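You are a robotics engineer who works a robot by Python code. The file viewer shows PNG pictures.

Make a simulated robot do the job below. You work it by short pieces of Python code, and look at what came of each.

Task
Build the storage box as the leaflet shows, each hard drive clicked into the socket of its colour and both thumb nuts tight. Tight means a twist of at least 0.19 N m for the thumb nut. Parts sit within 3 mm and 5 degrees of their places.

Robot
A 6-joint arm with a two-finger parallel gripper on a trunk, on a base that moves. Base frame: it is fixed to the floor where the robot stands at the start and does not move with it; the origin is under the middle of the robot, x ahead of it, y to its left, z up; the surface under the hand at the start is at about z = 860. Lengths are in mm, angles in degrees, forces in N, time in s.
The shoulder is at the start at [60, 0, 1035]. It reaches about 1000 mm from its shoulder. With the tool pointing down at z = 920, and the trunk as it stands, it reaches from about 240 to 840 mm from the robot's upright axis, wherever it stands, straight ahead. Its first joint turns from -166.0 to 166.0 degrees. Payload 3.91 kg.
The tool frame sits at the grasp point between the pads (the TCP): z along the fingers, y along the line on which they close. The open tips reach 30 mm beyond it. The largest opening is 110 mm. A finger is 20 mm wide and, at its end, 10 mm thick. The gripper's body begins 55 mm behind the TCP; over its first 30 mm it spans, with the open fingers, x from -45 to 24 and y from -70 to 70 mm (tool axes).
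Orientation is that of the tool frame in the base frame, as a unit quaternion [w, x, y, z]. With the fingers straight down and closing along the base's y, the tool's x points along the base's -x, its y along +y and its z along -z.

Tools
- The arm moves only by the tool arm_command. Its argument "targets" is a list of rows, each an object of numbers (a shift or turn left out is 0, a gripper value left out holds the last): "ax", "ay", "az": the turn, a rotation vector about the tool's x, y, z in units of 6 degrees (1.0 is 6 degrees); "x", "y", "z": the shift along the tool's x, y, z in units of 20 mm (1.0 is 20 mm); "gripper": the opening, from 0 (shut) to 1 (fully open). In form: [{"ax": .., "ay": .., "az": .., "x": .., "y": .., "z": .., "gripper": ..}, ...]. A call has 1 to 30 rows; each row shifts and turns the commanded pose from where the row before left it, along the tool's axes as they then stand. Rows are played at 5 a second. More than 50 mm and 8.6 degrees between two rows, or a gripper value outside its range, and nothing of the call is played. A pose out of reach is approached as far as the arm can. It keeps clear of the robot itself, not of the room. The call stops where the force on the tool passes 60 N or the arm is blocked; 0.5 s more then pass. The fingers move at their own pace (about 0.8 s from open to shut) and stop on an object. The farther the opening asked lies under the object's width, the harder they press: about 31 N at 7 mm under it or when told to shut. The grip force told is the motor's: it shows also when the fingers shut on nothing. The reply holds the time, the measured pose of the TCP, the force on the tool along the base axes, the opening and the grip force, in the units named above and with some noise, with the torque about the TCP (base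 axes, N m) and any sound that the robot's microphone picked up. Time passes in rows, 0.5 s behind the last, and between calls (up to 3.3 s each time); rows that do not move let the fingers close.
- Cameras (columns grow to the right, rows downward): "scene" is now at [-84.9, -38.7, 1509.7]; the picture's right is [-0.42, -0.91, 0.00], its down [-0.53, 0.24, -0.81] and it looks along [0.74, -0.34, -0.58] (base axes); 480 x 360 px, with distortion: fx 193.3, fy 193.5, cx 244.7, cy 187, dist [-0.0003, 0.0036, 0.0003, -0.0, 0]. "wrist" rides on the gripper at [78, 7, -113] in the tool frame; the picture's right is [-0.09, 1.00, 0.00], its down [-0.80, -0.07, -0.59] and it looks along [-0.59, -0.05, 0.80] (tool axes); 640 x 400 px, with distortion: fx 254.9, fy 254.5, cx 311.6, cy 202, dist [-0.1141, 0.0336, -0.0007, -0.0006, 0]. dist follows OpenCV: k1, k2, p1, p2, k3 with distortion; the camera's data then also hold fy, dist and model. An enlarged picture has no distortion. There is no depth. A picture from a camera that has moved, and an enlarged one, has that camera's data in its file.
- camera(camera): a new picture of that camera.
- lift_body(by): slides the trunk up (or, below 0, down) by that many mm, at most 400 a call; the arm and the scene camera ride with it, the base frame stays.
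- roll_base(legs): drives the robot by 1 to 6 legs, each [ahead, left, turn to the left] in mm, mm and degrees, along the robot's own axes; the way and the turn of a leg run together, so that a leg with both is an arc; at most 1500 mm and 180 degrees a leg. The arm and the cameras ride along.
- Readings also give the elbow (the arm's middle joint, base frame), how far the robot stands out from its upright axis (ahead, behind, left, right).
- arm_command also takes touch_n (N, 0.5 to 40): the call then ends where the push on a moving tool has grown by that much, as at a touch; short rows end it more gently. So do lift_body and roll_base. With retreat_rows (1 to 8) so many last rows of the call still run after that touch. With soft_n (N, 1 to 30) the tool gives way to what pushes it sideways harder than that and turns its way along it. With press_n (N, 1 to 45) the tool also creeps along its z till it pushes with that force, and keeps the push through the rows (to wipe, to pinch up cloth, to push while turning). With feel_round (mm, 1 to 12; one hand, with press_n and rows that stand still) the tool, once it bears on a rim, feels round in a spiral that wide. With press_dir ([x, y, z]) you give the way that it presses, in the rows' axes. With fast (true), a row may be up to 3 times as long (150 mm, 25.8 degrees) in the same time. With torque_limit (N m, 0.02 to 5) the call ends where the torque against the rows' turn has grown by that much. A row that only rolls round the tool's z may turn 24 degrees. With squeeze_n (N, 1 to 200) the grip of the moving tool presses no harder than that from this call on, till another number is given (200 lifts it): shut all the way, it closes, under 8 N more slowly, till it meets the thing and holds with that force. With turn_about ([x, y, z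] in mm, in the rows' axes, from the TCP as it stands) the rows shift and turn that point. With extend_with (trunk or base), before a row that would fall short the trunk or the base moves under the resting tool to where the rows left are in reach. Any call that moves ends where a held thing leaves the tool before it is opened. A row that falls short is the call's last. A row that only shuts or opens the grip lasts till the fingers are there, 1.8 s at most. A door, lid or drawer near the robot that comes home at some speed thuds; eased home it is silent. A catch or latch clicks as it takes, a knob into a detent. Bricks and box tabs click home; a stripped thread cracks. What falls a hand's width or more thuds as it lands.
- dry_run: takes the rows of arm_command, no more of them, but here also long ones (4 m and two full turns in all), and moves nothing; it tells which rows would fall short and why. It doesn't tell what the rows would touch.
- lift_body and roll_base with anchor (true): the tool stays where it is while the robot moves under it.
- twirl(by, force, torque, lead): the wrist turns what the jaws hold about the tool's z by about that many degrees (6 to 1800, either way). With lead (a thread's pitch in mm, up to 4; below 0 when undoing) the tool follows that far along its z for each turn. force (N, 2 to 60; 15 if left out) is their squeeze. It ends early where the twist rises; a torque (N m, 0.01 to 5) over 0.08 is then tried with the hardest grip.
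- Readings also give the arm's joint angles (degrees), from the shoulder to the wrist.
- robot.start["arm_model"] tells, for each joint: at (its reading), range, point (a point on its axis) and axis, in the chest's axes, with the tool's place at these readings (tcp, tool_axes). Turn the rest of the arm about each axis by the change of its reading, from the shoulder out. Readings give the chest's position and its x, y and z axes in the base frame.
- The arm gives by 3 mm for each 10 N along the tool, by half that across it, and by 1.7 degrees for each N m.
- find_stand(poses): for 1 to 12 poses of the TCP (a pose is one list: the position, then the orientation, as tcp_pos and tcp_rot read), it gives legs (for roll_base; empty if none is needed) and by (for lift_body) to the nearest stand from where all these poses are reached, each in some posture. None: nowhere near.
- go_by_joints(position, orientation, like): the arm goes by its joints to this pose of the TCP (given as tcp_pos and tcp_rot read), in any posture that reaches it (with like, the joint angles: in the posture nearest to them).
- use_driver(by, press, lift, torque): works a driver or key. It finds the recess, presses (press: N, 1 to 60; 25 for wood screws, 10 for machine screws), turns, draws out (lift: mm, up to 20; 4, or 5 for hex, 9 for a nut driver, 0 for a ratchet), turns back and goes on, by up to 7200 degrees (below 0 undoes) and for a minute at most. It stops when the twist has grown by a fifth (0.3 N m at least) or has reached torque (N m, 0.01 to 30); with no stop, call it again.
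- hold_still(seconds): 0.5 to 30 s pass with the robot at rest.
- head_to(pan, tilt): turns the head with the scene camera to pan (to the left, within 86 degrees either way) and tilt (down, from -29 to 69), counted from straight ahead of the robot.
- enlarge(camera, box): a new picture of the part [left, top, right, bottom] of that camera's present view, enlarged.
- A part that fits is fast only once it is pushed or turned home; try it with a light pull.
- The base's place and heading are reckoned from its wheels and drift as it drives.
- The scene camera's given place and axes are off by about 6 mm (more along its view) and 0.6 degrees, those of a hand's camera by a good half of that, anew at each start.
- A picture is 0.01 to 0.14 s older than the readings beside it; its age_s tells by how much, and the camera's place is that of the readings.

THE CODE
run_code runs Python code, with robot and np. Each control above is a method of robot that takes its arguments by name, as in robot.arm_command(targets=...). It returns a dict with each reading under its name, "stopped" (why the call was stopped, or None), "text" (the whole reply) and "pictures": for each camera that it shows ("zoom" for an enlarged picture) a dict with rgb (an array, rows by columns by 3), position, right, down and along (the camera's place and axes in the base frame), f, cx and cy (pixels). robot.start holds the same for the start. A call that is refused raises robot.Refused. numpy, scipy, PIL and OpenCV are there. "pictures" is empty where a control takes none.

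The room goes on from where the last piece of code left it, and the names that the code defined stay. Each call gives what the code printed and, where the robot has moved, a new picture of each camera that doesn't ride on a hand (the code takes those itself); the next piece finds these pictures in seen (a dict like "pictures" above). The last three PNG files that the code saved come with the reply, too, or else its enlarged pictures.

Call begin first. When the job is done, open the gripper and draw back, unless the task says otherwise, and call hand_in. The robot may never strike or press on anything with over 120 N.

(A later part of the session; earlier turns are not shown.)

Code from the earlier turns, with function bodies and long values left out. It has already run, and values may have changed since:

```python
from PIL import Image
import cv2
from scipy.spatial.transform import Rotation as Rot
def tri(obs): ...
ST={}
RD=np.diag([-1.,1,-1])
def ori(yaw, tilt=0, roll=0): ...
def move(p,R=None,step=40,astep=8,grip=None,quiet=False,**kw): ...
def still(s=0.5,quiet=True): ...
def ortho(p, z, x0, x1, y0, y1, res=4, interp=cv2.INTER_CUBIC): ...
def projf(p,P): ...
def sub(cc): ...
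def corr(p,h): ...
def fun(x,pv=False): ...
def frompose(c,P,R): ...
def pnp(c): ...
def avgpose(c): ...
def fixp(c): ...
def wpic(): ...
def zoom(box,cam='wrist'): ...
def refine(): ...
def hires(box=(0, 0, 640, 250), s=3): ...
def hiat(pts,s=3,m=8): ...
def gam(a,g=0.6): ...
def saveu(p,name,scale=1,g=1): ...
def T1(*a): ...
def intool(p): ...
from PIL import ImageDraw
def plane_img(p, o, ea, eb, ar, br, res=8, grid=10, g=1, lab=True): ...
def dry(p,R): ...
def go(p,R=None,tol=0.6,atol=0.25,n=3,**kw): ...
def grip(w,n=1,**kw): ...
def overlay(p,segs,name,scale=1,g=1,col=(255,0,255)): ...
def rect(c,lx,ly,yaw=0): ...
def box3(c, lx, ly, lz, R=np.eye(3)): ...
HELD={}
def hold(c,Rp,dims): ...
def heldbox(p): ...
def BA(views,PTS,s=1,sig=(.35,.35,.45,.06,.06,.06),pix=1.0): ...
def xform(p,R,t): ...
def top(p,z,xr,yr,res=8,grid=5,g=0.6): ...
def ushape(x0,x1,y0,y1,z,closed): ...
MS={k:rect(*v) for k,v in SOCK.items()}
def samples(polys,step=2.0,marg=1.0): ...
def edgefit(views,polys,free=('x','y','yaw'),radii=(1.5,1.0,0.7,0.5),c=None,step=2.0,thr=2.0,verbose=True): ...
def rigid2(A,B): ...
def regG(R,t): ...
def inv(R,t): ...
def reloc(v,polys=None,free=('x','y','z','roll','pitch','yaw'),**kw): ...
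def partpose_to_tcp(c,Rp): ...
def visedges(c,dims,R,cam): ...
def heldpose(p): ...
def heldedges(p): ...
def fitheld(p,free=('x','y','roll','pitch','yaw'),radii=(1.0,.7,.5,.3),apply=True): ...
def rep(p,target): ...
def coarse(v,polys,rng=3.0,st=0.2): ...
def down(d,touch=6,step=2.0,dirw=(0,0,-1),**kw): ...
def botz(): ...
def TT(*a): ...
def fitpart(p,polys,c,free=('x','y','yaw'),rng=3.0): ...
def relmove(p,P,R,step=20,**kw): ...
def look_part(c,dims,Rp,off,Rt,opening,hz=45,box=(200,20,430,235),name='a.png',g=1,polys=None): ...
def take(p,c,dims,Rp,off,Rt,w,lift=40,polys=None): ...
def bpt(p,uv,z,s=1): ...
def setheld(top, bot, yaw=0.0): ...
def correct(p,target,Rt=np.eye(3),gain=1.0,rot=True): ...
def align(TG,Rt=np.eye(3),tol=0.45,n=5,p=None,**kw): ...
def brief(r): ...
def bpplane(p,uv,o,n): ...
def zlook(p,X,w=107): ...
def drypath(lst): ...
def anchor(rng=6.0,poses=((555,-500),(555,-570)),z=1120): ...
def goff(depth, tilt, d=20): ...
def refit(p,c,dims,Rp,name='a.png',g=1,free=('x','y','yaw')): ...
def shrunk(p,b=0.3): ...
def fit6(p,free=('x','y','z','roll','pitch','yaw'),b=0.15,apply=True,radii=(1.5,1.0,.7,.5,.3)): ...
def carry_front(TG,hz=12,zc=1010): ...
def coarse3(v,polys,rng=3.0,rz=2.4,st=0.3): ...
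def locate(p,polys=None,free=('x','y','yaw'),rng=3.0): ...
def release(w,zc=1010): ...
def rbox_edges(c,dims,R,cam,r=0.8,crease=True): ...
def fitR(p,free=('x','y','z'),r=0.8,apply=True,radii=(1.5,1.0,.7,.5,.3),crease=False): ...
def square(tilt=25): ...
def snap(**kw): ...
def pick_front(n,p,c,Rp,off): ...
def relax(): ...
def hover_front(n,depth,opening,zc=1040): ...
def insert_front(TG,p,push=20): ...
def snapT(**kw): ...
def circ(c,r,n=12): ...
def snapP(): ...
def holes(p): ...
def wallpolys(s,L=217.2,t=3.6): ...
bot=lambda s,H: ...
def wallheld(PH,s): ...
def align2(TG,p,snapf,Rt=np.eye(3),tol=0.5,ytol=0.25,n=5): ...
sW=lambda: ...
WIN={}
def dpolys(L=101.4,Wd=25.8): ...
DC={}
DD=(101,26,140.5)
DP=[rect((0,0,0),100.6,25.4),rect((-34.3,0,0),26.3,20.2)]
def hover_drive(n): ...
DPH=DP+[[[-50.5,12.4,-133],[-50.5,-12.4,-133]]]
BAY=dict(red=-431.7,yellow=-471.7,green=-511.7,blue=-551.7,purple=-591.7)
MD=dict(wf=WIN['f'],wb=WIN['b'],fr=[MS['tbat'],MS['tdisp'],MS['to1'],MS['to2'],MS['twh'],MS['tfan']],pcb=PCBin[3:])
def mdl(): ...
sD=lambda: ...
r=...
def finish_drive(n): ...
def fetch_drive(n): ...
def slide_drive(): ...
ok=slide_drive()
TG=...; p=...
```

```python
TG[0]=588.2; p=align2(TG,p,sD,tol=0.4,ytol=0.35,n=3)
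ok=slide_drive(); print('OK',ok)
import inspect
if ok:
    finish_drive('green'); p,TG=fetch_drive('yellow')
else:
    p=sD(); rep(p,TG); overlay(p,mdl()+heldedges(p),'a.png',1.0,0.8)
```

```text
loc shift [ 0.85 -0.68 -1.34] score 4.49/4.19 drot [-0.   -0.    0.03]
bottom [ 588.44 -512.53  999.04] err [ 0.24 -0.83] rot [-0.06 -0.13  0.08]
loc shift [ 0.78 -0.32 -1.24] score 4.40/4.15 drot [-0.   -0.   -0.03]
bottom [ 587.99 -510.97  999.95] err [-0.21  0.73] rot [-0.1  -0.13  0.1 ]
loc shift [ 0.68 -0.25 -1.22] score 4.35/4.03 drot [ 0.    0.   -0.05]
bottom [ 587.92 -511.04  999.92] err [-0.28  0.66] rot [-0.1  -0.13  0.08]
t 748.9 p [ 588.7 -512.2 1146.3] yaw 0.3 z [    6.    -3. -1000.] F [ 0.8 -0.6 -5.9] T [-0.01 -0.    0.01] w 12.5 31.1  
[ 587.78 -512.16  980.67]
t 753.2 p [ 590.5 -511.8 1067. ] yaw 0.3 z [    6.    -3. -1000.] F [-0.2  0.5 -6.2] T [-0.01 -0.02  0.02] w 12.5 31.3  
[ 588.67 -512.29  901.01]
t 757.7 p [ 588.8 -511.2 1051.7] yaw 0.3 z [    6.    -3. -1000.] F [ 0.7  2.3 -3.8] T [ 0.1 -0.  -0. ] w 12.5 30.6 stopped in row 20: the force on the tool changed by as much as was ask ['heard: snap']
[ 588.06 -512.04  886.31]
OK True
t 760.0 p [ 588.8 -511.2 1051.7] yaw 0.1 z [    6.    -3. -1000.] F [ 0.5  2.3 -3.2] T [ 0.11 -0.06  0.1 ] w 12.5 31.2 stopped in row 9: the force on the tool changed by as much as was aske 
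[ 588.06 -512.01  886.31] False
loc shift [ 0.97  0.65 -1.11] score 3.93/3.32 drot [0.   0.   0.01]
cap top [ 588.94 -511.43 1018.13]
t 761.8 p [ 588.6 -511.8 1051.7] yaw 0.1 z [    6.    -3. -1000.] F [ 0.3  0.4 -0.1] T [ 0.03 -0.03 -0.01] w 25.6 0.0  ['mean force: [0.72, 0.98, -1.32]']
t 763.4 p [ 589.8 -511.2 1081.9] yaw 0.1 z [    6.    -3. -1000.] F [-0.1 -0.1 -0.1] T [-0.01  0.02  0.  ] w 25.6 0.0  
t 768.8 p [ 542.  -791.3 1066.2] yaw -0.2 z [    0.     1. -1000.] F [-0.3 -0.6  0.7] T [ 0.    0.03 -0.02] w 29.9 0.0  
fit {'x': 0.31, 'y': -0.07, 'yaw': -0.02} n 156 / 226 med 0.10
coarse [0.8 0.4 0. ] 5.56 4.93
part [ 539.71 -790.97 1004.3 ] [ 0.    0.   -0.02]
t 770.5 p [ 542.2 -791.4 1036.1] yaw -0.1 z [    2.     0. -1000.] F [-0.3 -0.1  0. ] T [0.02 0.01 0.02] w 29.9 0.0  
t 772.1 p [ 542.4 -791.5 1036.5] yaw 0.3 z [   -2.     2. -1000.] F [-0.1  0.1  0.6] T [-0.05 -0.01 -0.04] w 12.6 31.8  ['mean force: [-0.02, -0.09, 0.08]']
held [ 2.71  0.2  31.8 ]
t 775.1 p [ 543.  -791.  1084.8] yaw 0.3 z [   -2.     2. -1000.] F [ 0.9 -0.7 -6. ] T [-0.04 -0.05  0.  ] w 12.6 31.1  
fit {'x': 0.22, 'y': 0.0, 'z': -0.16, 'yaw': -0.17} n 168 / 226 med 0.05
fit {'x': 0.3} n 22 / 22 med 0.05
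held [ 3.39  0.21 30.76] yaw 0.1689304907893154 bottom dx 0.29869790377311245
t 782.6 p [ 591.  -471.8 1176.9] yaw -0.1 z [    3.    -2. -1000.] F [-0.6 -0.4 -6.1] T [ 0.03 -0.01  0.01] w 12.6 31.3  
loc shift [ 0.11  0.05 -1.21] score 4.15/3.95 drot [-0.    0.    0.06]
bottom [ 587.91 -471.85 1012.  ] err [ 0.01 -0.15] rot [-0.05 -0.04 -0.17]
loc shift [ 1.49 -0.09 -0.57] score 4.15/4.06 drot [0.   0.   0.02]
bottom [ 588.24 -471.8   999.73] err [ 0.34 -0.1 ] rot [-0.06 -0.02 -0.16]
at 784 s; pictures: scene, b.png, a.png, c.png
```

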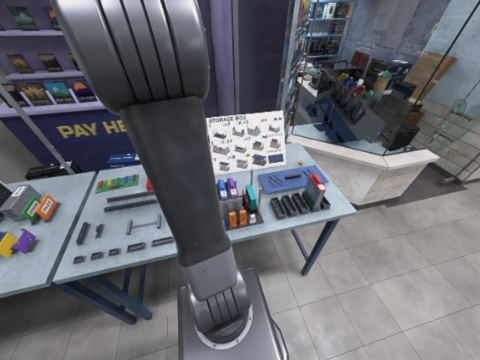

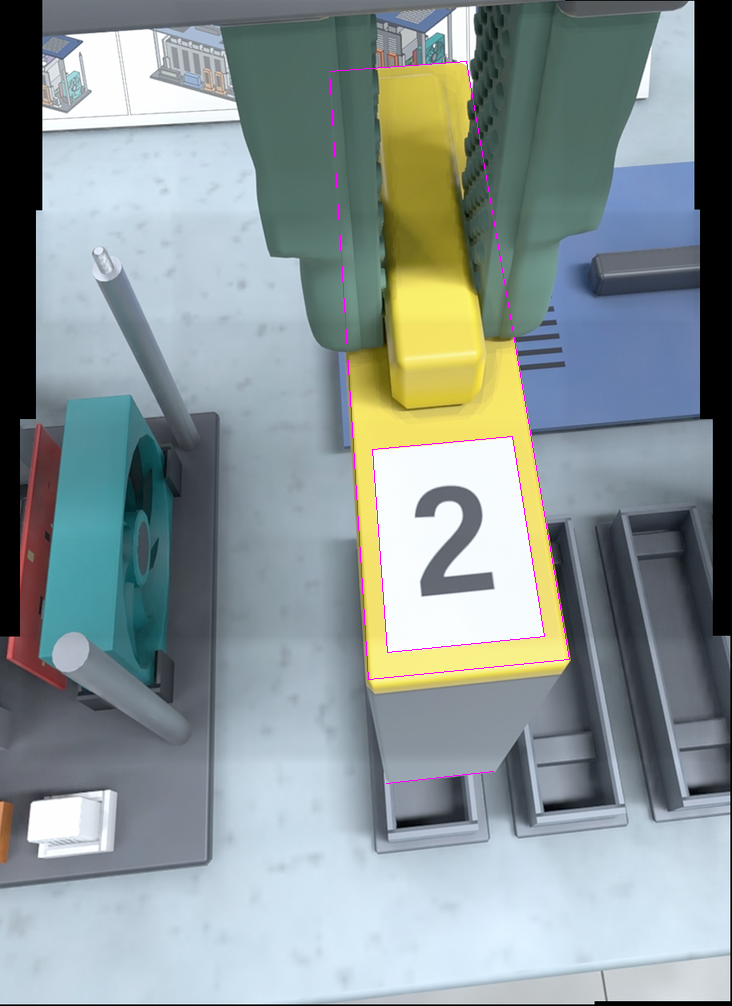

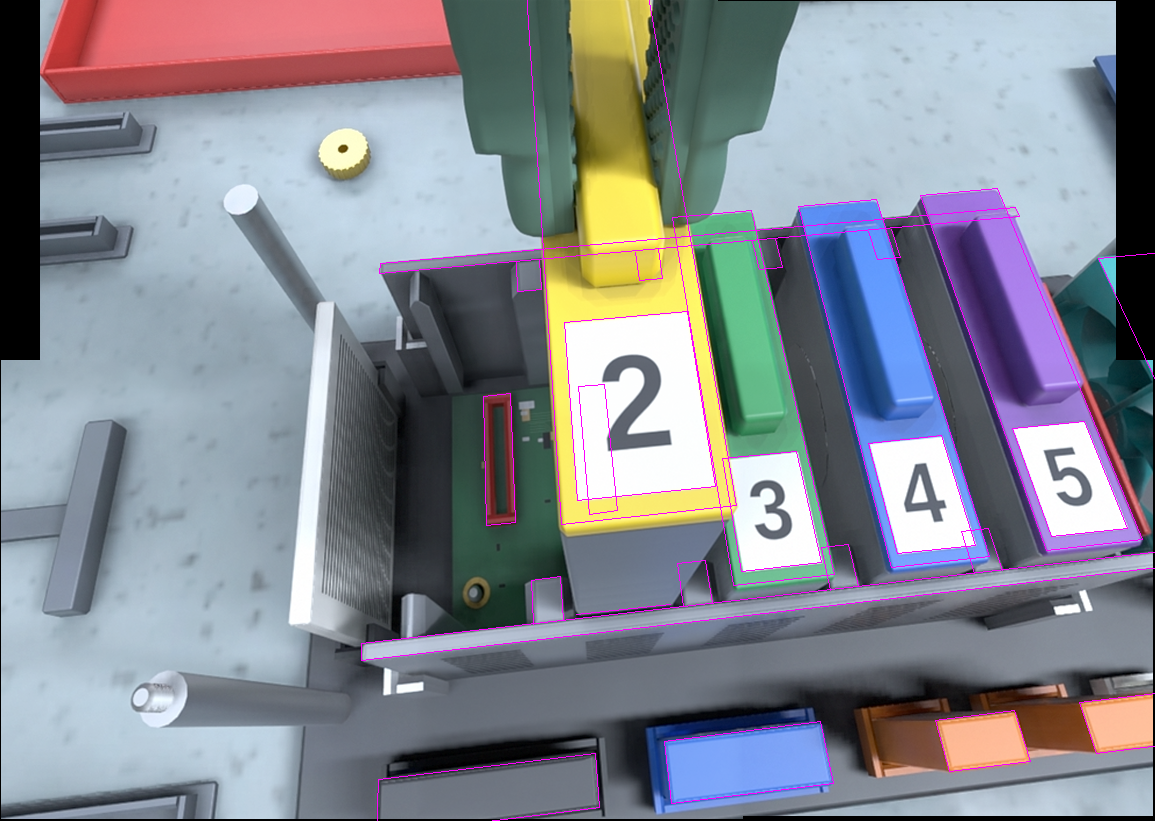

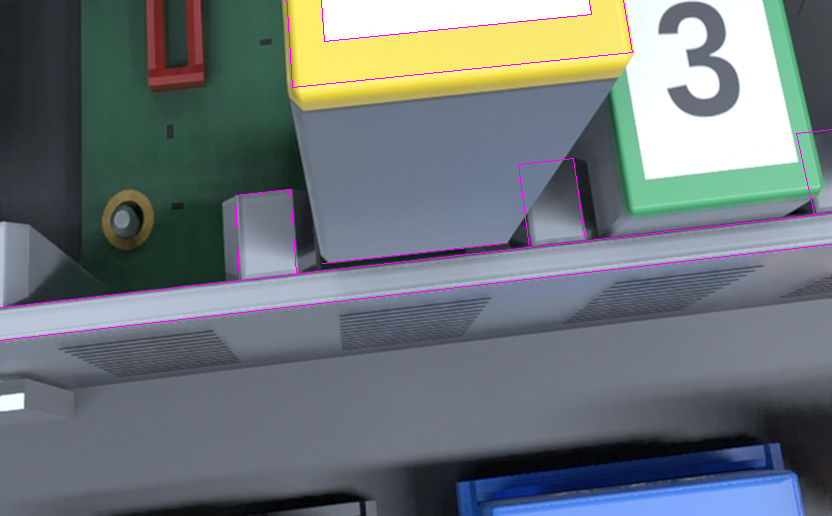

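```python
ok=slide_drive(); print('OK',ok)
if ok:
    finish_drive('yellow'); p,TG=fetch_drive('red')
else:
    p=sD(); rep(p,TG); overlay(p,mdl()+heldedges(p),'a.png',1.0,0.8)
```

```text
t 786.8 p [ 591.4 -471.  1144.3] yaw 0.0 z [    2.    -2. -1000.] F [ 0.3  0.1 -6.2] T [-0.01 -0.01 -0.01] w 12.6 30.8  
[ 588.45 -471.41  981.16]
t 791.2 p [ 591.1 -471.6 1064.7] yaw 0.0 z [    2.    -2. -1000.] F [ 0.7  0.2 -6.3] T [ 0.01 -0.01 -0.01] w 12.6 31.0  
[ 587.48 -471.44  900.7 ]
t 795.9 p [ 591.7 -471.5 1049.7] yaw 0.0 z [    2.     0. -1000.] F [ 0.3  2.  -3.1] T [0.08 0.12 0.03] w 12.6 30.9 stopped in row 20: the force on the tool changed by as much as was ask ['heard: snap']
[ 588.07 -470.47  886.14]
OK True
t 798.0 p [ 591.7 -471.5 1049.7] yaw 0.0 z [    2.     0. -1000.] F [ 0.   1.4 -5.5] T [ 0.02  0.01 -0.11] w 12.6 31.2 stopped in row 8: the force on the tool changed by as much as was aske 
[ 588.16 -470.48  886.11] False
loc shift [ 1.15 -1.09 -1.56] score 3.48/3.29 drot [ 0.    0.   -0.13]
cap top [ 589.09 -471.57 1017.65]
t 798.9 p [ 592.3 -472.1 1049.7] yaw 0.0 z [    2.    -2. -1000.] F [-1.1  0.5  0.4] T [-0.   -0.02  0.01] w 25.9 0.0  ['mean force: [0.35, 0.38, -0.44]']
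t 800.6 p [ 591.1 -473.  1080.7] yaw 0.0 z [    2.    -2. -1000.] F [ 0.3  0.2 -0.1] T [-0.04  0.03 -0.04] w 25.9 0.0  
t 806.2 p [ 541.8 -956.1 1065.9] yaw -0.0 z [   -0.     1. -1000.] F [ 0.4  0.7 -0.4] T [ 0.   -0.01 -0.01] w 29.5 0.1  
fit {'x': 0.13, 'y': 0.07, 'yaw': 0.36} n 222 / 226 med 0.12
coarse [0.  0.4 0. ] 5.69 4.77
part [ 538.73 -956.03 1004.3 ] [0.   0.   0.36]
t 807.8 p [ 541.8 -956.9 1037. ] yaw 0.0 z [    2.     0. -1000.] F [ 0.  -0.1 -0.7] T [ 0.01 -0.02 -0.01] w 29.5 0.1  
t 809.4 p [ 542.2 -956.5 1037. ] yaw 0.4 z [   -2.     2. -1000.] F [-0.4  0.3  0.3] T [-0.06  0.02 -0.04] w 12.3 31.4  ['mean force: [-0.05, 0.07, -0.02]']
held [ 3.92  1.09 32.22]
t 812.4 p [ 542.5 -956.5 1086.6] yaw 0.4 z [   -2.     2. -1000.] F [-0.5  0.5 -5.5] T [-0.02 -0.01 -0.01] w 12.3 31.2  
fit {'x': -0.5, 'y': -0.01, 'z': 1.54, 'yaw': -0.23} n 159 / 226 med 0.06
fit {'x': 0.05} n 22 / 22 med 0.03
held [ 4.14  0.48 30.08] yaw 0.2254082327479365 bottom dx 0.04804607717252305
t 823.2 p [ 593.1 -431.8 1176.1] yaw 0.1 z [    2.    -3. -1000.] F [ 0.3  0.7 -5.2] T [-0.02 -0.01 -0.01] w 12.3 30.9  
loc shift [ 0.38 -0.38  0.19] score 3.88/3.76 drot [ 0.    0.   -0.01]
bottom [ 589.56 -431.7  1013.37] err [1.66 0.  ] rot [-0.08 -0.1  -0.16]
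loc shift [ 0.92 -0.56 -0.48] score 3.91/3.80 drot [-0.    0.   -0.01]
bottom [ 588.44 -432.29  999.19] err [ 0.54 -0.59] rot [-0.13 -0.13 -0.12]
loc shift [ 0.92 -0.51 -0.35] score 3.94/3.82 drot [-0.    0.   -0.04]
bottom [ 588.33 -432.2   999.31] err [ 0.43 -0.5 ] rot [-0.13 -0.12 -0.14]
loc shift [ 0.12  0.12 -0.17] score 3.87/3.73 drot [-0.    0.   -0.15]
bottom [ 587.66 -431.27 1000.31] err [-0.24  0.43] rot [-0.09 -0.14 -0.27]
at 825 s; pictures: scene, b.png, a.png, c.png
```

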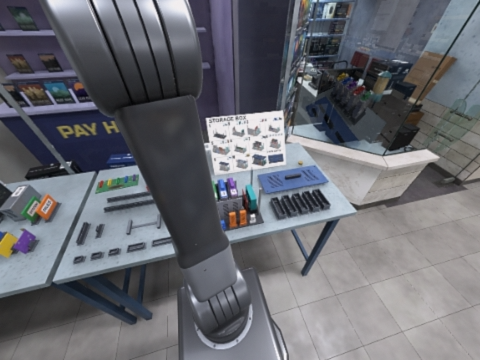

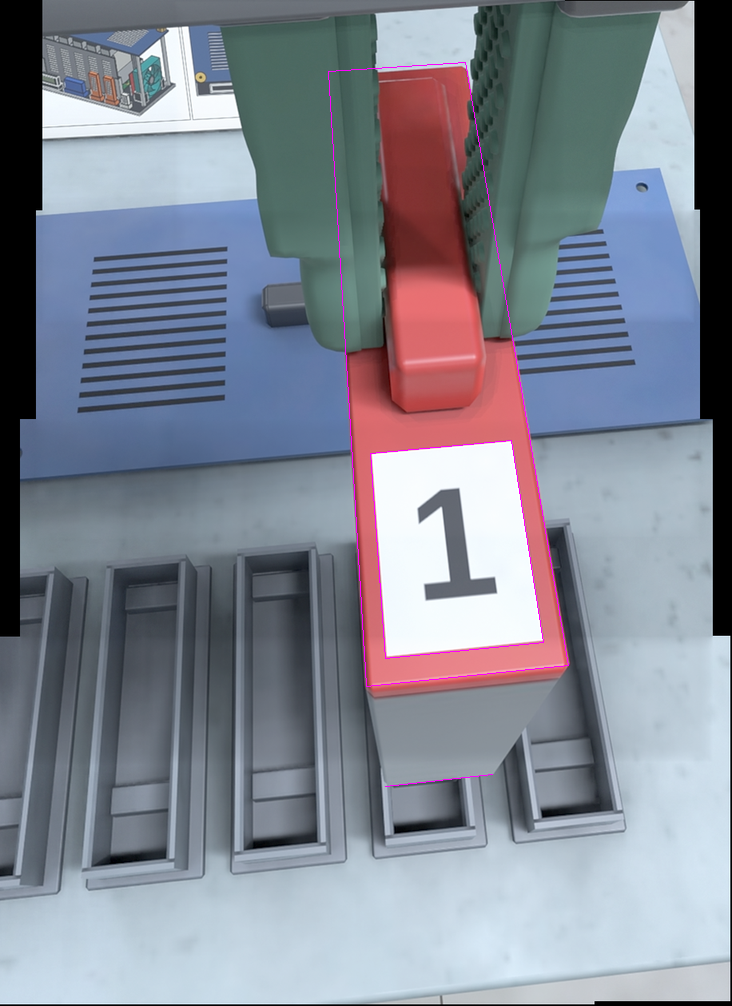

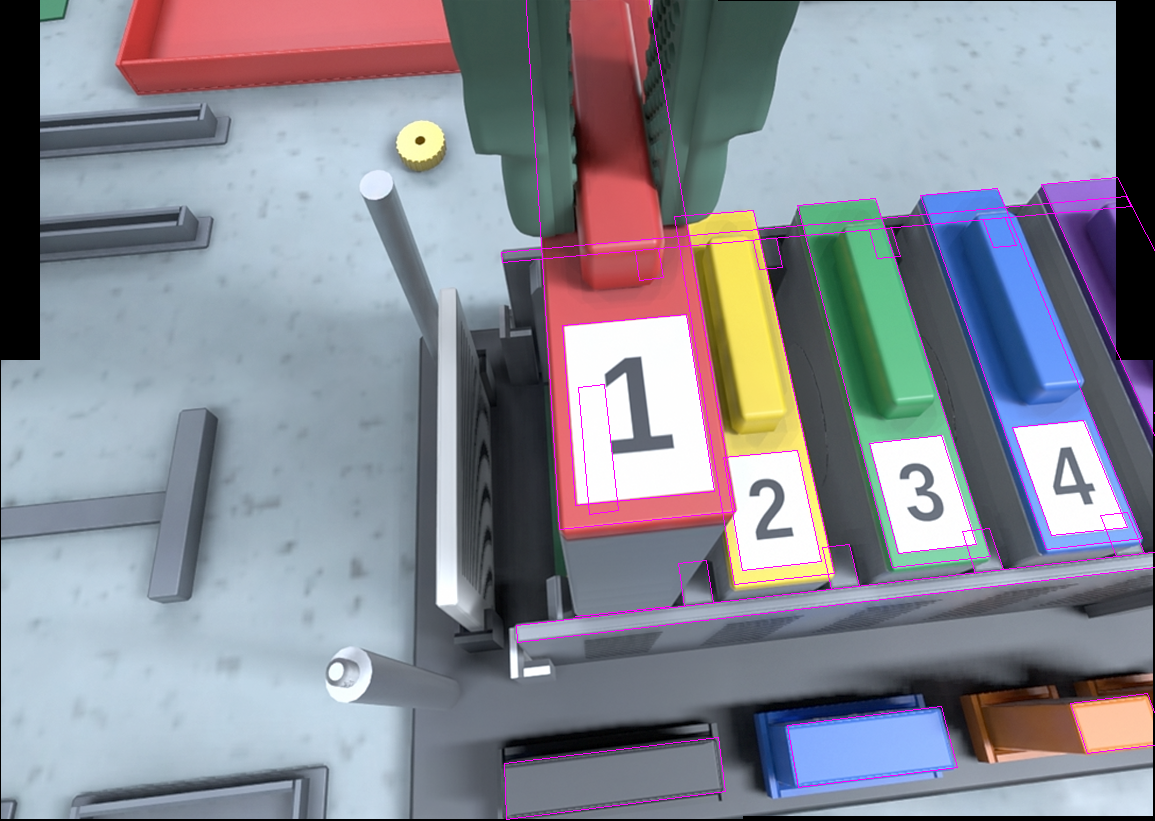

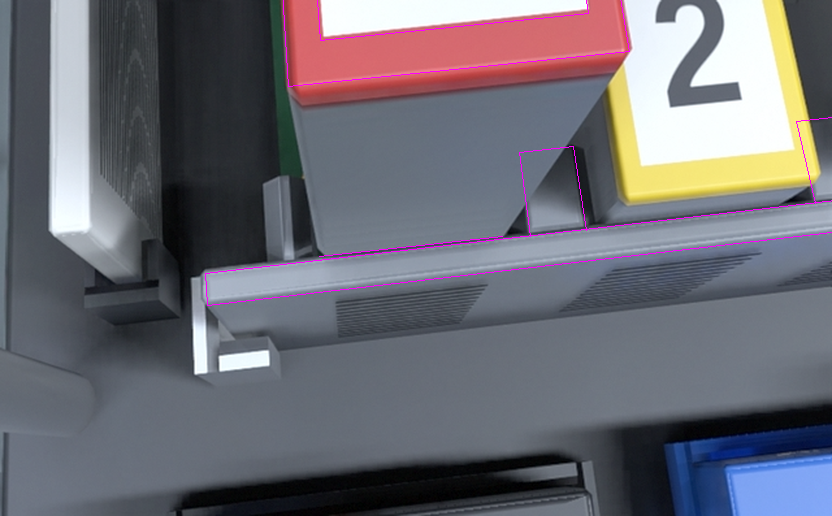

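```python
p=sD(); TG=np.array(TG,float); TG[0]=588.3
p=align2(TG,p,sD,tol=0.4,ytol=0.35,n=3)
ok=slide_drive(); print(ok); print(ST['r']['text'])
```

```text
loc shift [ 0.11  0.12 -0.22] score 3.84/3.70 drot [ 0.    0.   -0.15]
loc shift [-0.37 -0.09 -0.16] score 3.90/3.81 drot [ 0.    0.   -0.11]
bottom [ 588.47 -431.92  998.95] err [ 0.17 -0.22] rot [-0.1  -0.12 -0.24]
t 828.7 p [ 592.  -431.6 1141.8] yaw 0.1 z [    3.    -4. -1000.] F [-0.8 -0.3 -5.8] T [-0.02 -0.04 -0.03] w 12.3 30.7  
[ 587.94 -431.38  978.34]
t 833.1 p [ 591.6 -432.6 1063.5] yaw 0.1 z [    2.    -2. -1000.] F [ 0.3  0.3 -6.4] T [ 0.06 -0.04  0.01] w 12.3 30.7  
[ 588.52 -432.41  899.77]
t 837.0 p [ 591.4 -431.6 1051.3] yaw 0.1 z [    2.    -2. -1000.] F [-0.4  1.6 -4.1] T [ 0.14 -0.14  0.08] w 12.3 31.2 stopped in row 17: the force on the tool changed by as much as was ask ['heard: snap']
[ 587.54 -430.93  888.74]
False
clock: 837.0
tcp_pos: [485.0, -562.7, 1051.3]
tcp_rot: [0.001, 0.132, 0.991, -0.001]
wrist_force: [0.0, 1.7, -4.1]
torque: [0.1, -0.17, 0.08]
grip_width: 12.3
gripper_force: 31.2
joint angles: [-14.8, 27.5, 0.0, 100.3, -0.1, 52.1, 15.6]
elbow: [226.4, -500.3, 1517.3]
joints allow a turn about the tool's z of: [150.0, -180.0]
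trunk travel left (down, up): [-527.0, 13.0]
robot x, y, heading: [17.3, -482.7, -14.4]
stands out: [518.0, 280.0, 280.0, 280.0]
chest position: [18.0, -484.8, 1110.6]
chest axes: [[0.9684, -0.2495, -0.0011], [0.2495, 0.9684, -0.0005], [0.0012, 0.0002, 1.0]]
head pan, tilt: [-15.0, 44.9]
heard: snap
stopped in row 17: the force on the tool changed by as much as was asked; the commanded pose now lies on the row's line, as far along as the tool got
at 837 s; pictures: scene, 2000_zoom.png, 2001_zoom.png, 2002_zoom.png
```

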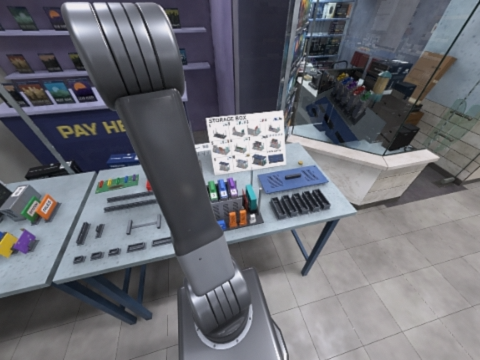

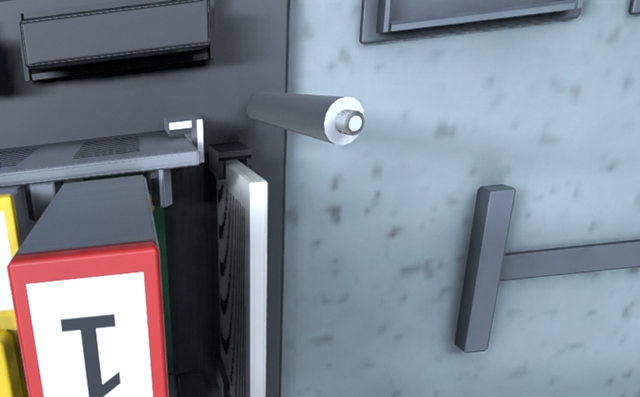

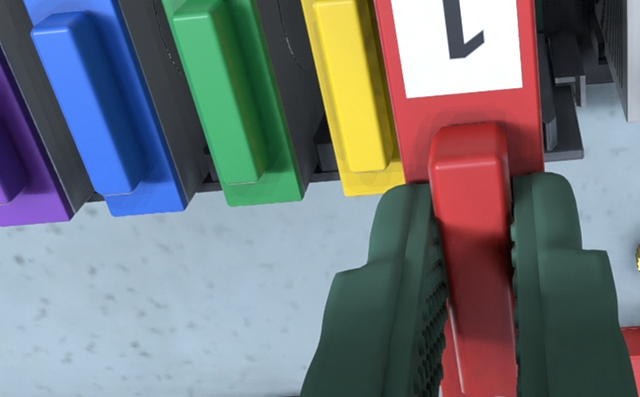

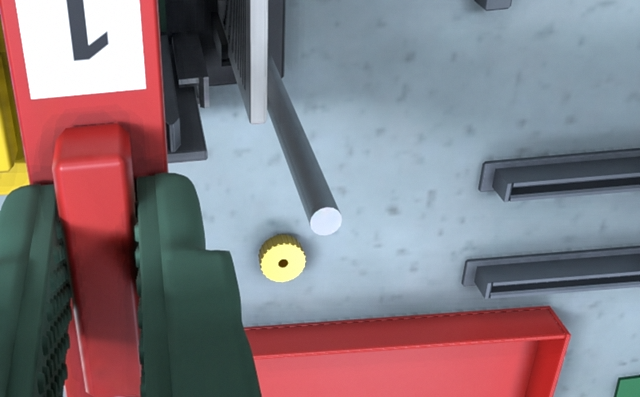

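```python
finish_drive('red')
p=sD()
p=wpic(); saveu(p,'a.png',2)
```

```text
t 839.3 p [ 591.4 -431.6 1051.3] yaw 0.1 z [    2.    -2. -1000.] F [ 1.   1.2 -3.9] T [ 0.06 -0.07 -0.12] w 12.3 30.6 stopped in row 9: the force on the tool changed by as much as was aske 
[ 587.58 -430.94  888.75] False
loc shift [ 1.25 -0.43 -3.33] score 3.23/2.98 drot [ 0.   0.  -0.1]
cap top [ 588.7  -431.26 1018.7 ]
t 840.0 p [ 590.9 -433.1 1049.2] yaw 0.6 z [    0.    -0. -1000.] F [-0.8  0.8 -0.2] T [ 0.02  0.05 -0.01] w 25.8 0.1  ['mean force: [0.4, 0.93, -0.8]']
t 841.7 p [ 592.4 -432.1 1081.3] yaw 0.6 z [    0.    -0. -1000.] F [ 0.3  0.8 -0.3] T [-0.02  0.   -0.01] w 25.8 0.0  
loc shift [ 0.66 -0.21 -0.48] score 4.32/3.97 drot [ 0.   -0.   -0.09]
at 843 s; pictures: scene, a.png
```

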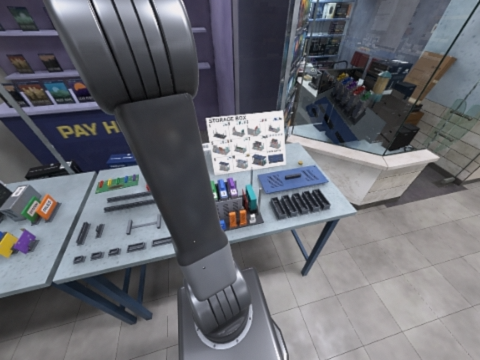

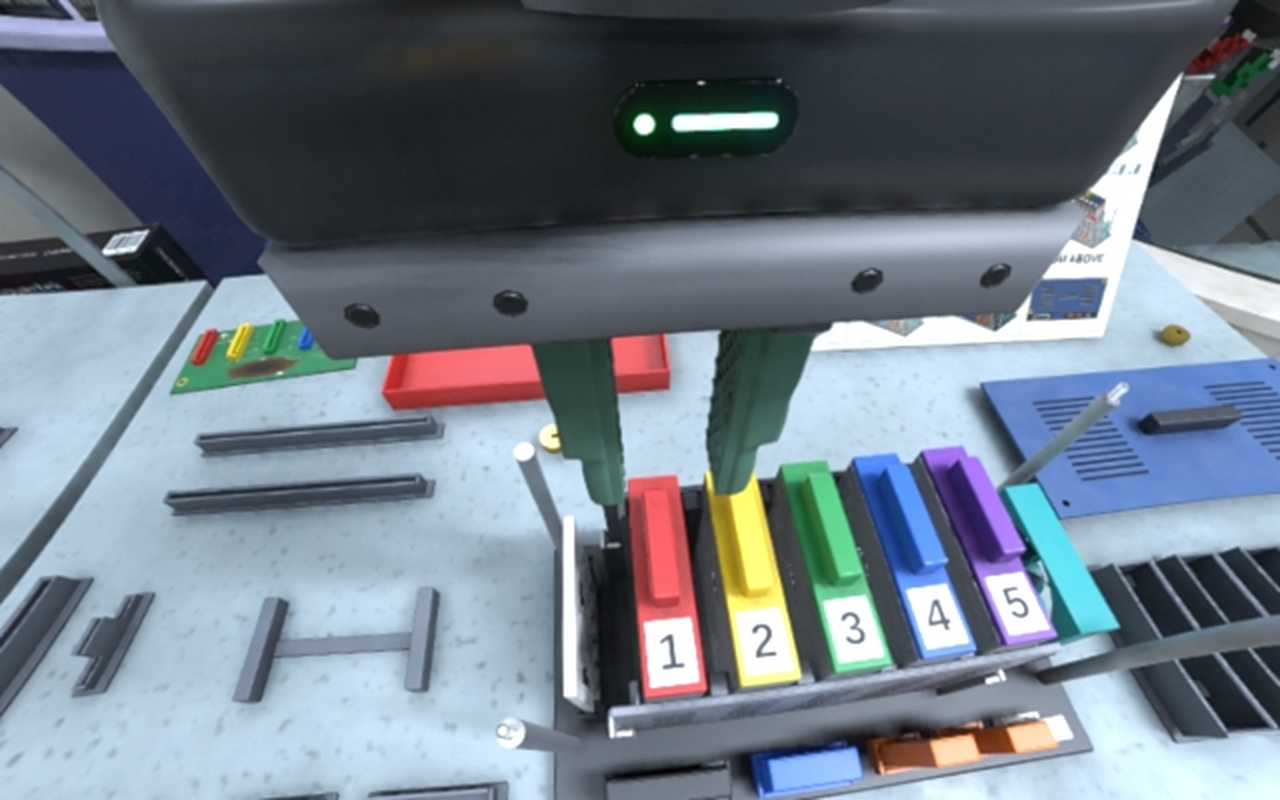

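```python
z=robot.enlarge(camera='scene',box=[200,105,295,180])
```

```text
at 843 s; pictures: 2027_zoom.png
```

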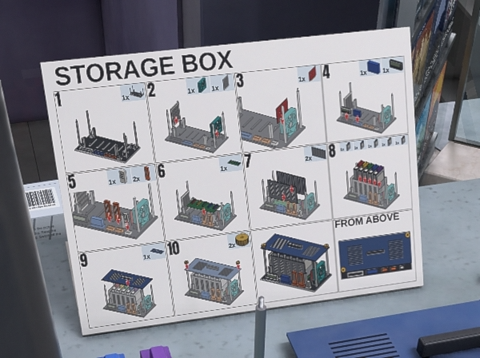

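```python
z1=robot.enlarge(camera='scene',box=[214,148,254,178])['pictures']['zoom']['rgb']
z2=robot.enlarge(camera='scene',box=[248,143,288,173])['pictures']['zoom']['rgb']
Image.fromarray(np.hstack([z1,z2])).resize((1920,720),Image.LANCZOS).save('a.png')
print(MS.keys(), MD.keys())
```

```text
dict_keys(['disp', 'bat', 'or1', 'or2', 'wh', 'gFL', 'gBL', 'gFR', 'gBR', 'fanF', 'fanB', 'filF', 'filB', 'tbat', 'tdisp', 'twh', 'to2', 'tfan', 'to1', 'pcb0', 'pcb1', 'pcb2', 'pcb3', 'pcb4', 'pcb5', 'pcb6', 'pcb7']) dict_keys(['wf', 'wb', 'fr', 'pcb', 'dpurple', 'dblue', 'dgreen', 'dyellow', 'dred'])
at 843 s; pictures: a.png
```

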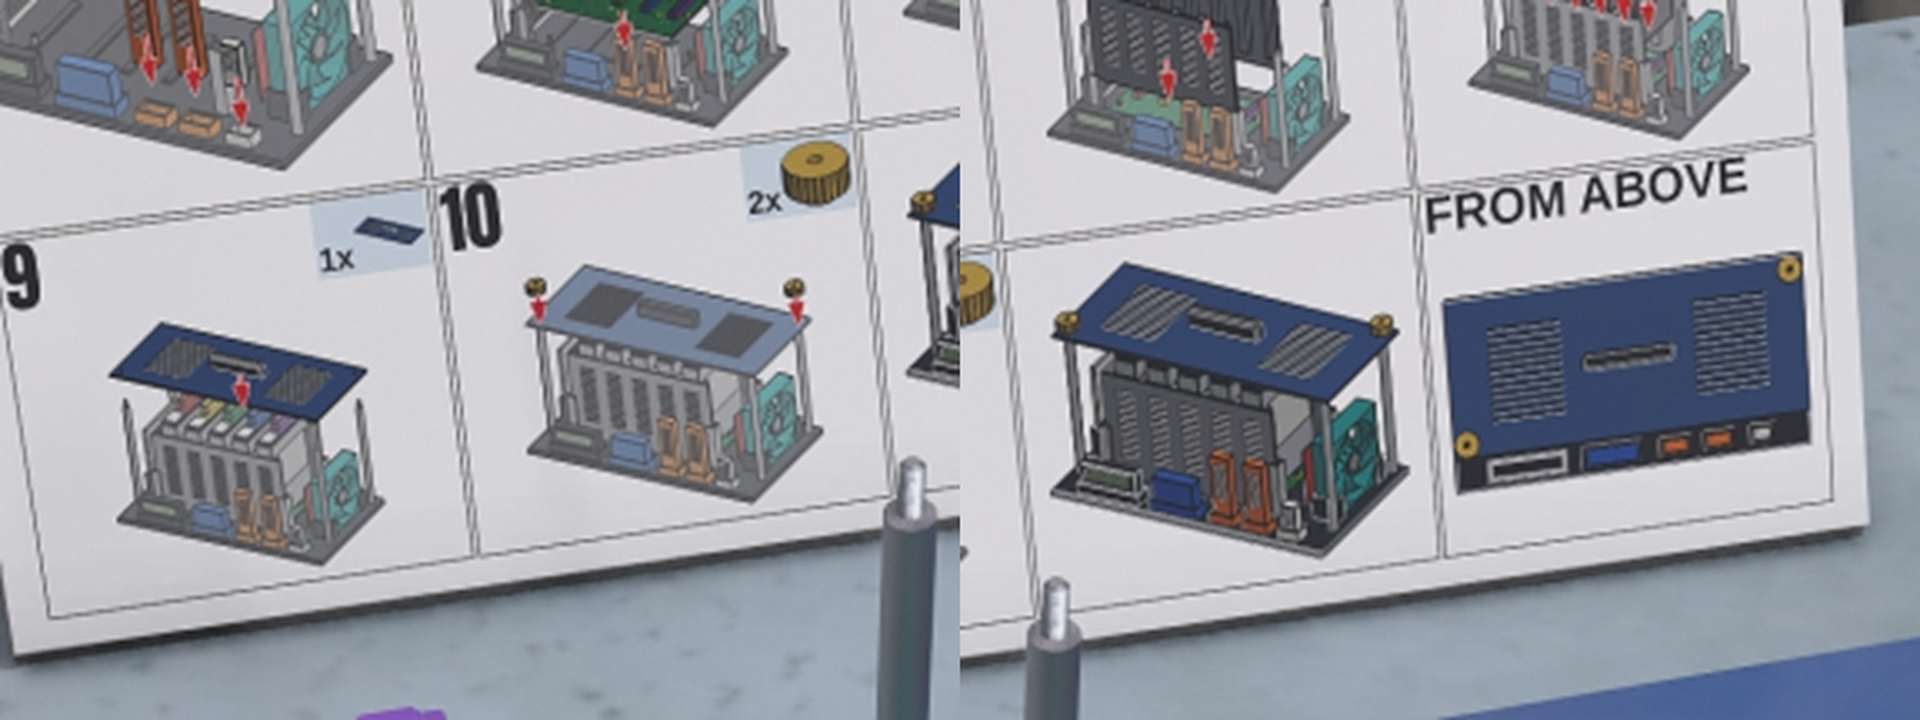

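```python
FL=np.array([528.4,-369.5,1039.]); BR=np.array([648,-693.6,1039.]); FR=np.array([528.4,-693.6,1039.]); BL=np.array([648,-369.5,1039.])
VW={'FL':[],'BR':[],'FR':[],'BL':[]}
def postview(P,names,rng=2.7):
    move(P,ori(0),quiet=True); still(); p=locate(hires((100,0,540,215),3.0),mdl(),rng=rng)
    for n in names:
        X=globals()[n]; VW[n].append(zlook(p,X+[0,0,4],107))
    return p
p=postview([590,-420,1110],['FL','BL'])
p=postview([560,-480,1110],['FL','BL'])
p=postview([590,-531,1110],['FL','BR','FR','BL'])
p=postview([600,-640,1110],['BR','FR'])
p=postview([660,-630,1110],['BR'])
def crop(p,X,w=14,out=300,polys=()):
    uv=projf(p,X)[0]; sc=p['f']/((X-p['position'])@p['along']); k=out/(2*w*sc)
    M=np.array([[-k,0,out/2+k*uv[0]],[0,-k,out/2+k*uv[1]]]); im=Image.fromarray(cv2.warpAffine(p['rgb'],M,(out,out),flags=cv2.INTER_CUBIC)); d=ImageDraw.Draw(im)
    for q in polys:
        u=projf(p,np.array(q,float))@M[:,:2].T+M[:,2]
        if len(u)==1: d.ellipse([u[0,0]-1,u[0,1]-1,u[0,0]+1,u[0,1]+1],fill=(255,0,255))
        else: d.line([tuple(x) for x in u],fill=(255,0,255))
    return np.array(im)
rows=[]
for n in ['FL','BR']:
    X=globals()[n]; rows.append(np.hstack([crop(v,X+[0,0,4],14,450,[circ(X,6,24),circ(X+[0,0,10],1.2,12)]) for v in VW[n]]))
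Image.fromarray(np.vstack(rows)).save('a.png')
```

```text
loc shift [ 1.73 -0.5  -0.33] score 3.94/3.78 drot [ 0.   -0.   -0.16]
loc shift [0.43 0.34 0.28] score 4.20/3.92 drot [ 0.    0.   -0.02]
loc shift [ 0.9  -0.95 -0.75] score 4.25/3.94 drot [-0.   -0.   -0.16]
loc shift [ 0.31 -1.63 -1.54] score 3.70/3.46 drot [-0.   -0.   -0.09]
loc shift [ 0.66 -0.28 -1.19] score 3.08/2.96 drot [-0.   -0.    0.07]
at 850 s; pictures: scene, a.png
```

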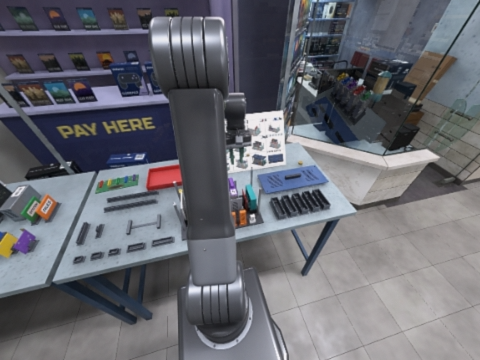

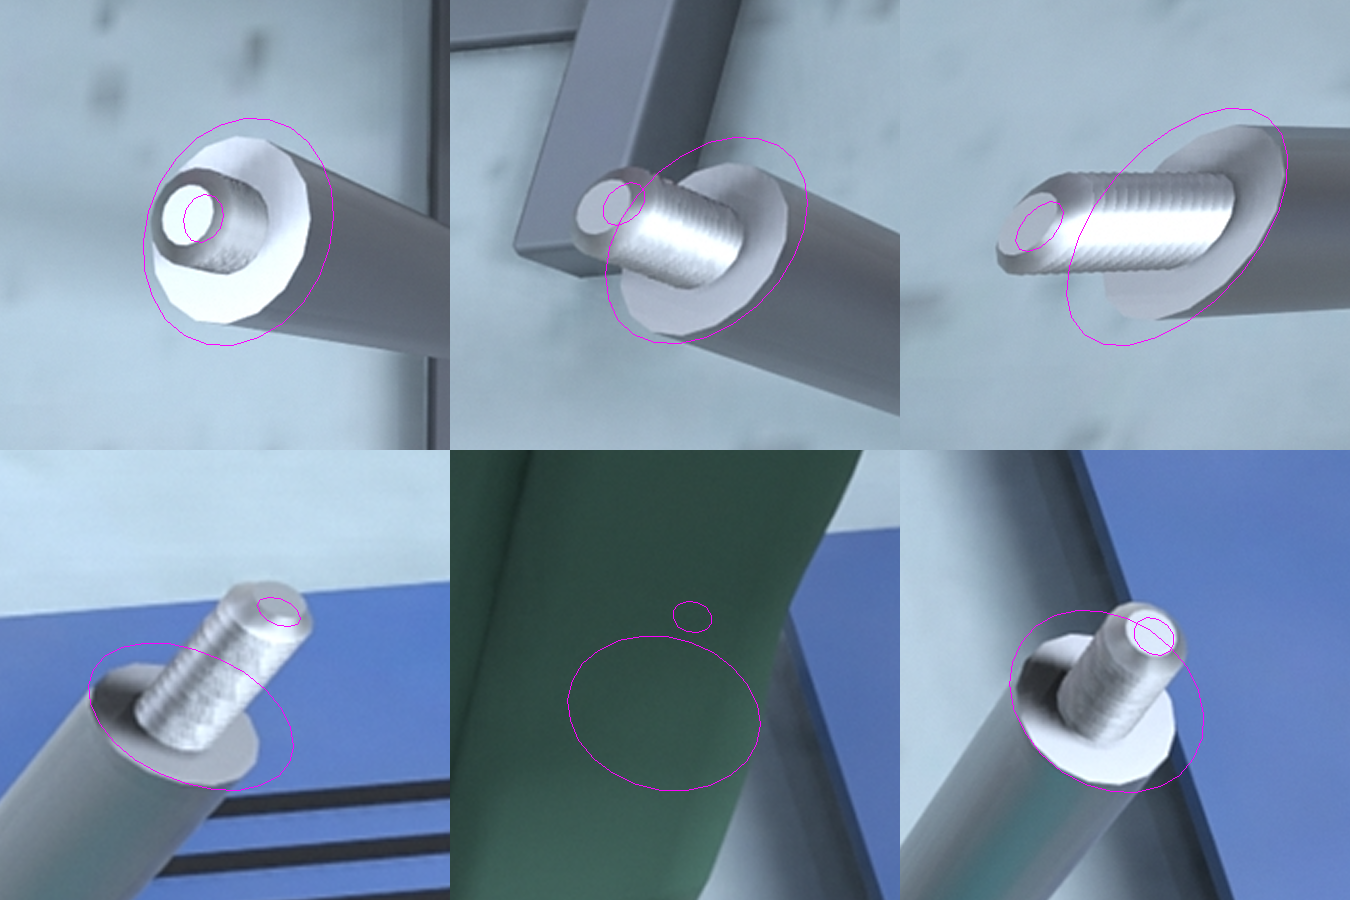

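```python
def uncrop(p,X,uvc,w=14,out=450):
    uv=projf(p,X)[0]; sc=p['f']/((X-p['position'])@p['along']); k=out/(2*w*sc)
    return (p,(uv[0]+(out/2-uvc[0])/k, uv[1]+(out/2-uvc[1])/k))
Xf=FL+[0,0,4]; Xb=BR+[0,0,4]
print('FL tip',tri([uncrop(VW['FL'][0],Xf,(188,214)),uncrop(VW['FL'][1],Xf,(609-450,204)),uncrop(VW['FL'][2],Xf,(1036-900,222))]))
print('FL top',tri([uncrop(VW['FL'][0],Xf,(231,230)),uncrop(VW['FL'][1],Xf,(704-450,249)),uncrop(VW['FL'][2],Xf,(1194-900,222))]))
print('BR tip',tri([uncrop(VW['BR'][0],Xb,(272,606-450)),uncrop(VW['BR'][2],Xb,(1149-900,630-450))]))
print('BR top',tri([uncrop(VW['BR'][0],Xb,(175,725-450)),uncrop(VW['BR'][2],Xb,(1096-900,709-450))]))
for n,vs in [('FL',[0,1,2]),('BR',[0,2]),('FR',[0,1]),('BL',[0,1,2])]:
    X=globals()[n]-[0,0,1]
    R,t,x=edgefit([VW[n][i] for i in vs],[circ(X,5,16)],('x','y','z'),radii=(1.5,1,.6,.4),step=.7); print(n,X+t)
rows=[]
for n in ['FR','BL']:
    X=globals()[n]; r=[crop(v,X,14,300,[circ(X-[0,0,1],5,24)]) for v in VW[n]]
    rows+=r
Image.fromarray(np.hstack(rows)).save('a.png')
drypath([([660,-630,1130],ori(0)),([697,-945,1130],ori(0)),([697,-945,960],ori(0)),([697,-945,912],ori(0))])
```

```text
FL tip (array([ 528.73, -368.29, 1048.15]), [array([ 0.8, -0.6]), array([-1.7,  0.4]), array([ 1.2, -0.1])])
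FL top (array([ 528.5 , -368.36, 1036.62]), [array([ 1.2, -1.1]), array([-2.1,  1.5]), array([ 1.2, -0.9])])
BR tip (array([ 648.43, -693.39, 1049.05]), [array([-0.2, -0.1]), array([0.2, 0.2])])
BR top (array([ 647.81, -692.99, 1038.28]), [array([-0.5, -0.4]), array([0.6, 0.6])])
fit {'x': 0.28, 'y': 0.99, 'z': -1.28} n 81 / 96 med 0.06
FL [ 528.68 -368.51 1036.72]
fit {'x': -0.11, 'y': 0.62, 'z': 0.26} n 61 / 64 med 0.07
BR [ 647.89 -692.98 1038.26]
fit {'x': 0.2, 'y': 0.06, 'z': -0.39} n 64 / 64 med 0.06
FR [ 528.6  -693.54 1037.61]
fit {'x': 1.35, 'y': 0.85, 'z': -1.1} n 89 / 96 med 0.08
BL [ 649.35 -368.65 1036.9 ]
every row is in reach
at 850 s; pictures: scene, a.png
```

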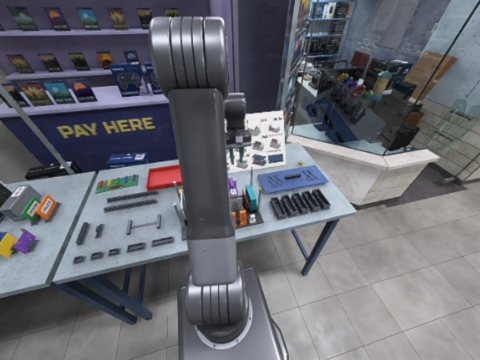

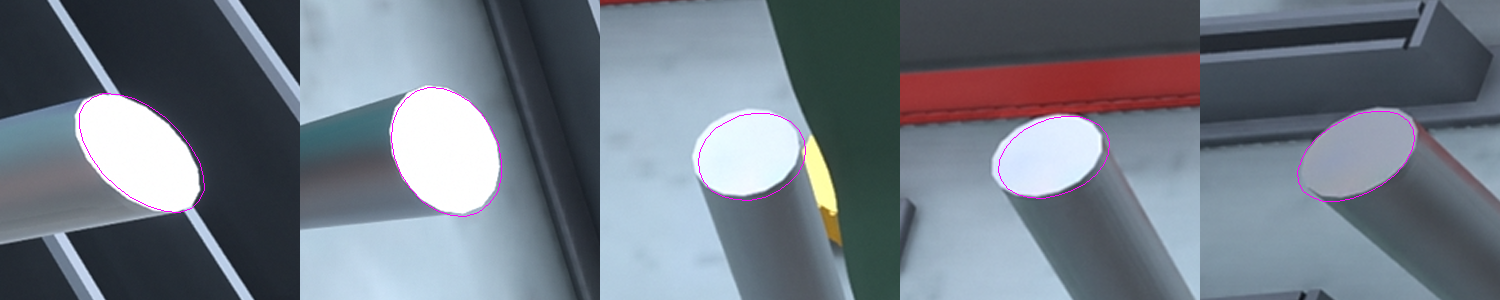

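```python
FL=np.array([528.6,-368.5,1037.2]); BR=np.array([648.5,-693.4,1037.4]); FR=np.array([528.5,-693.5,1037.4]); BL=np.array([648.8,-368.6,1037.2])
move([660,-630,1130],ori(0),quiet=True); move([697,-945,1130],ori(0),quiet=True,grip=100); go([697,-945,990],ori(0)); still()
L1=hires((0,0,640,260),3); saveu(L1,'a.png',0.8)
```

```text
t 856.5 p [ 697.  -945.6  989. ] yaw 0.2 z [    5.     3. -1000.] F [ 0.1 -0.2  0.1] T [-0.02 -0.04 -0.03] w 100.3 0.0
at 857 s; pictures: scene, a.png
```

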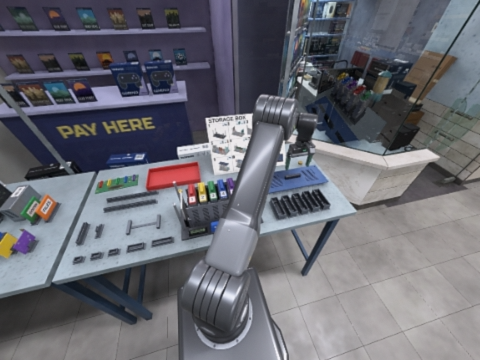

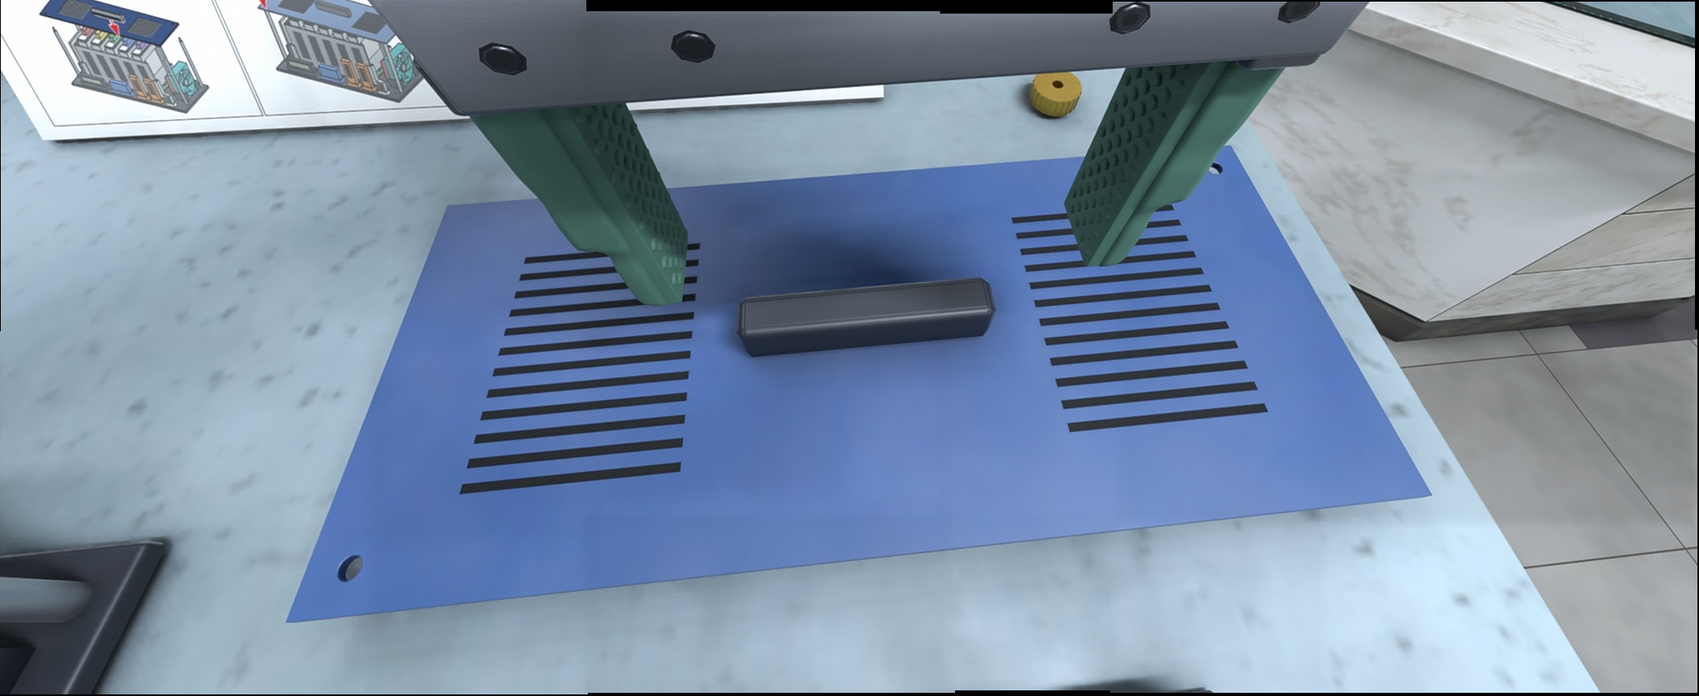

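```python
go([715,-880,975],ori(0)); still(); L2=hires((0,0,640,260),3); saveu(L2,'a.png',0.8)
go([725,-1000,975],ori(0)); still(); L3=hires((0,0,640,260),3); saveu(L3,'b.png',0.8)
```

```text
t 859.5 p [ 714.8 -881.5  975.1] yaw 0.1 z [    3.    -5. -1000.] F [-0.3  0.2  0. ] T [-0.02  0.   -0.03] w 100.3 0.0  
t 862.7 p [  725.  -1000.4   975.3] yaw 0.2 z [   -1.    -2. -1000.] F [-0.9 -0.5 -0.3] T [0.   0.03 0.  ] w 100.3 0.0
at 863 s; pictures: scene, a.png, b.png
```

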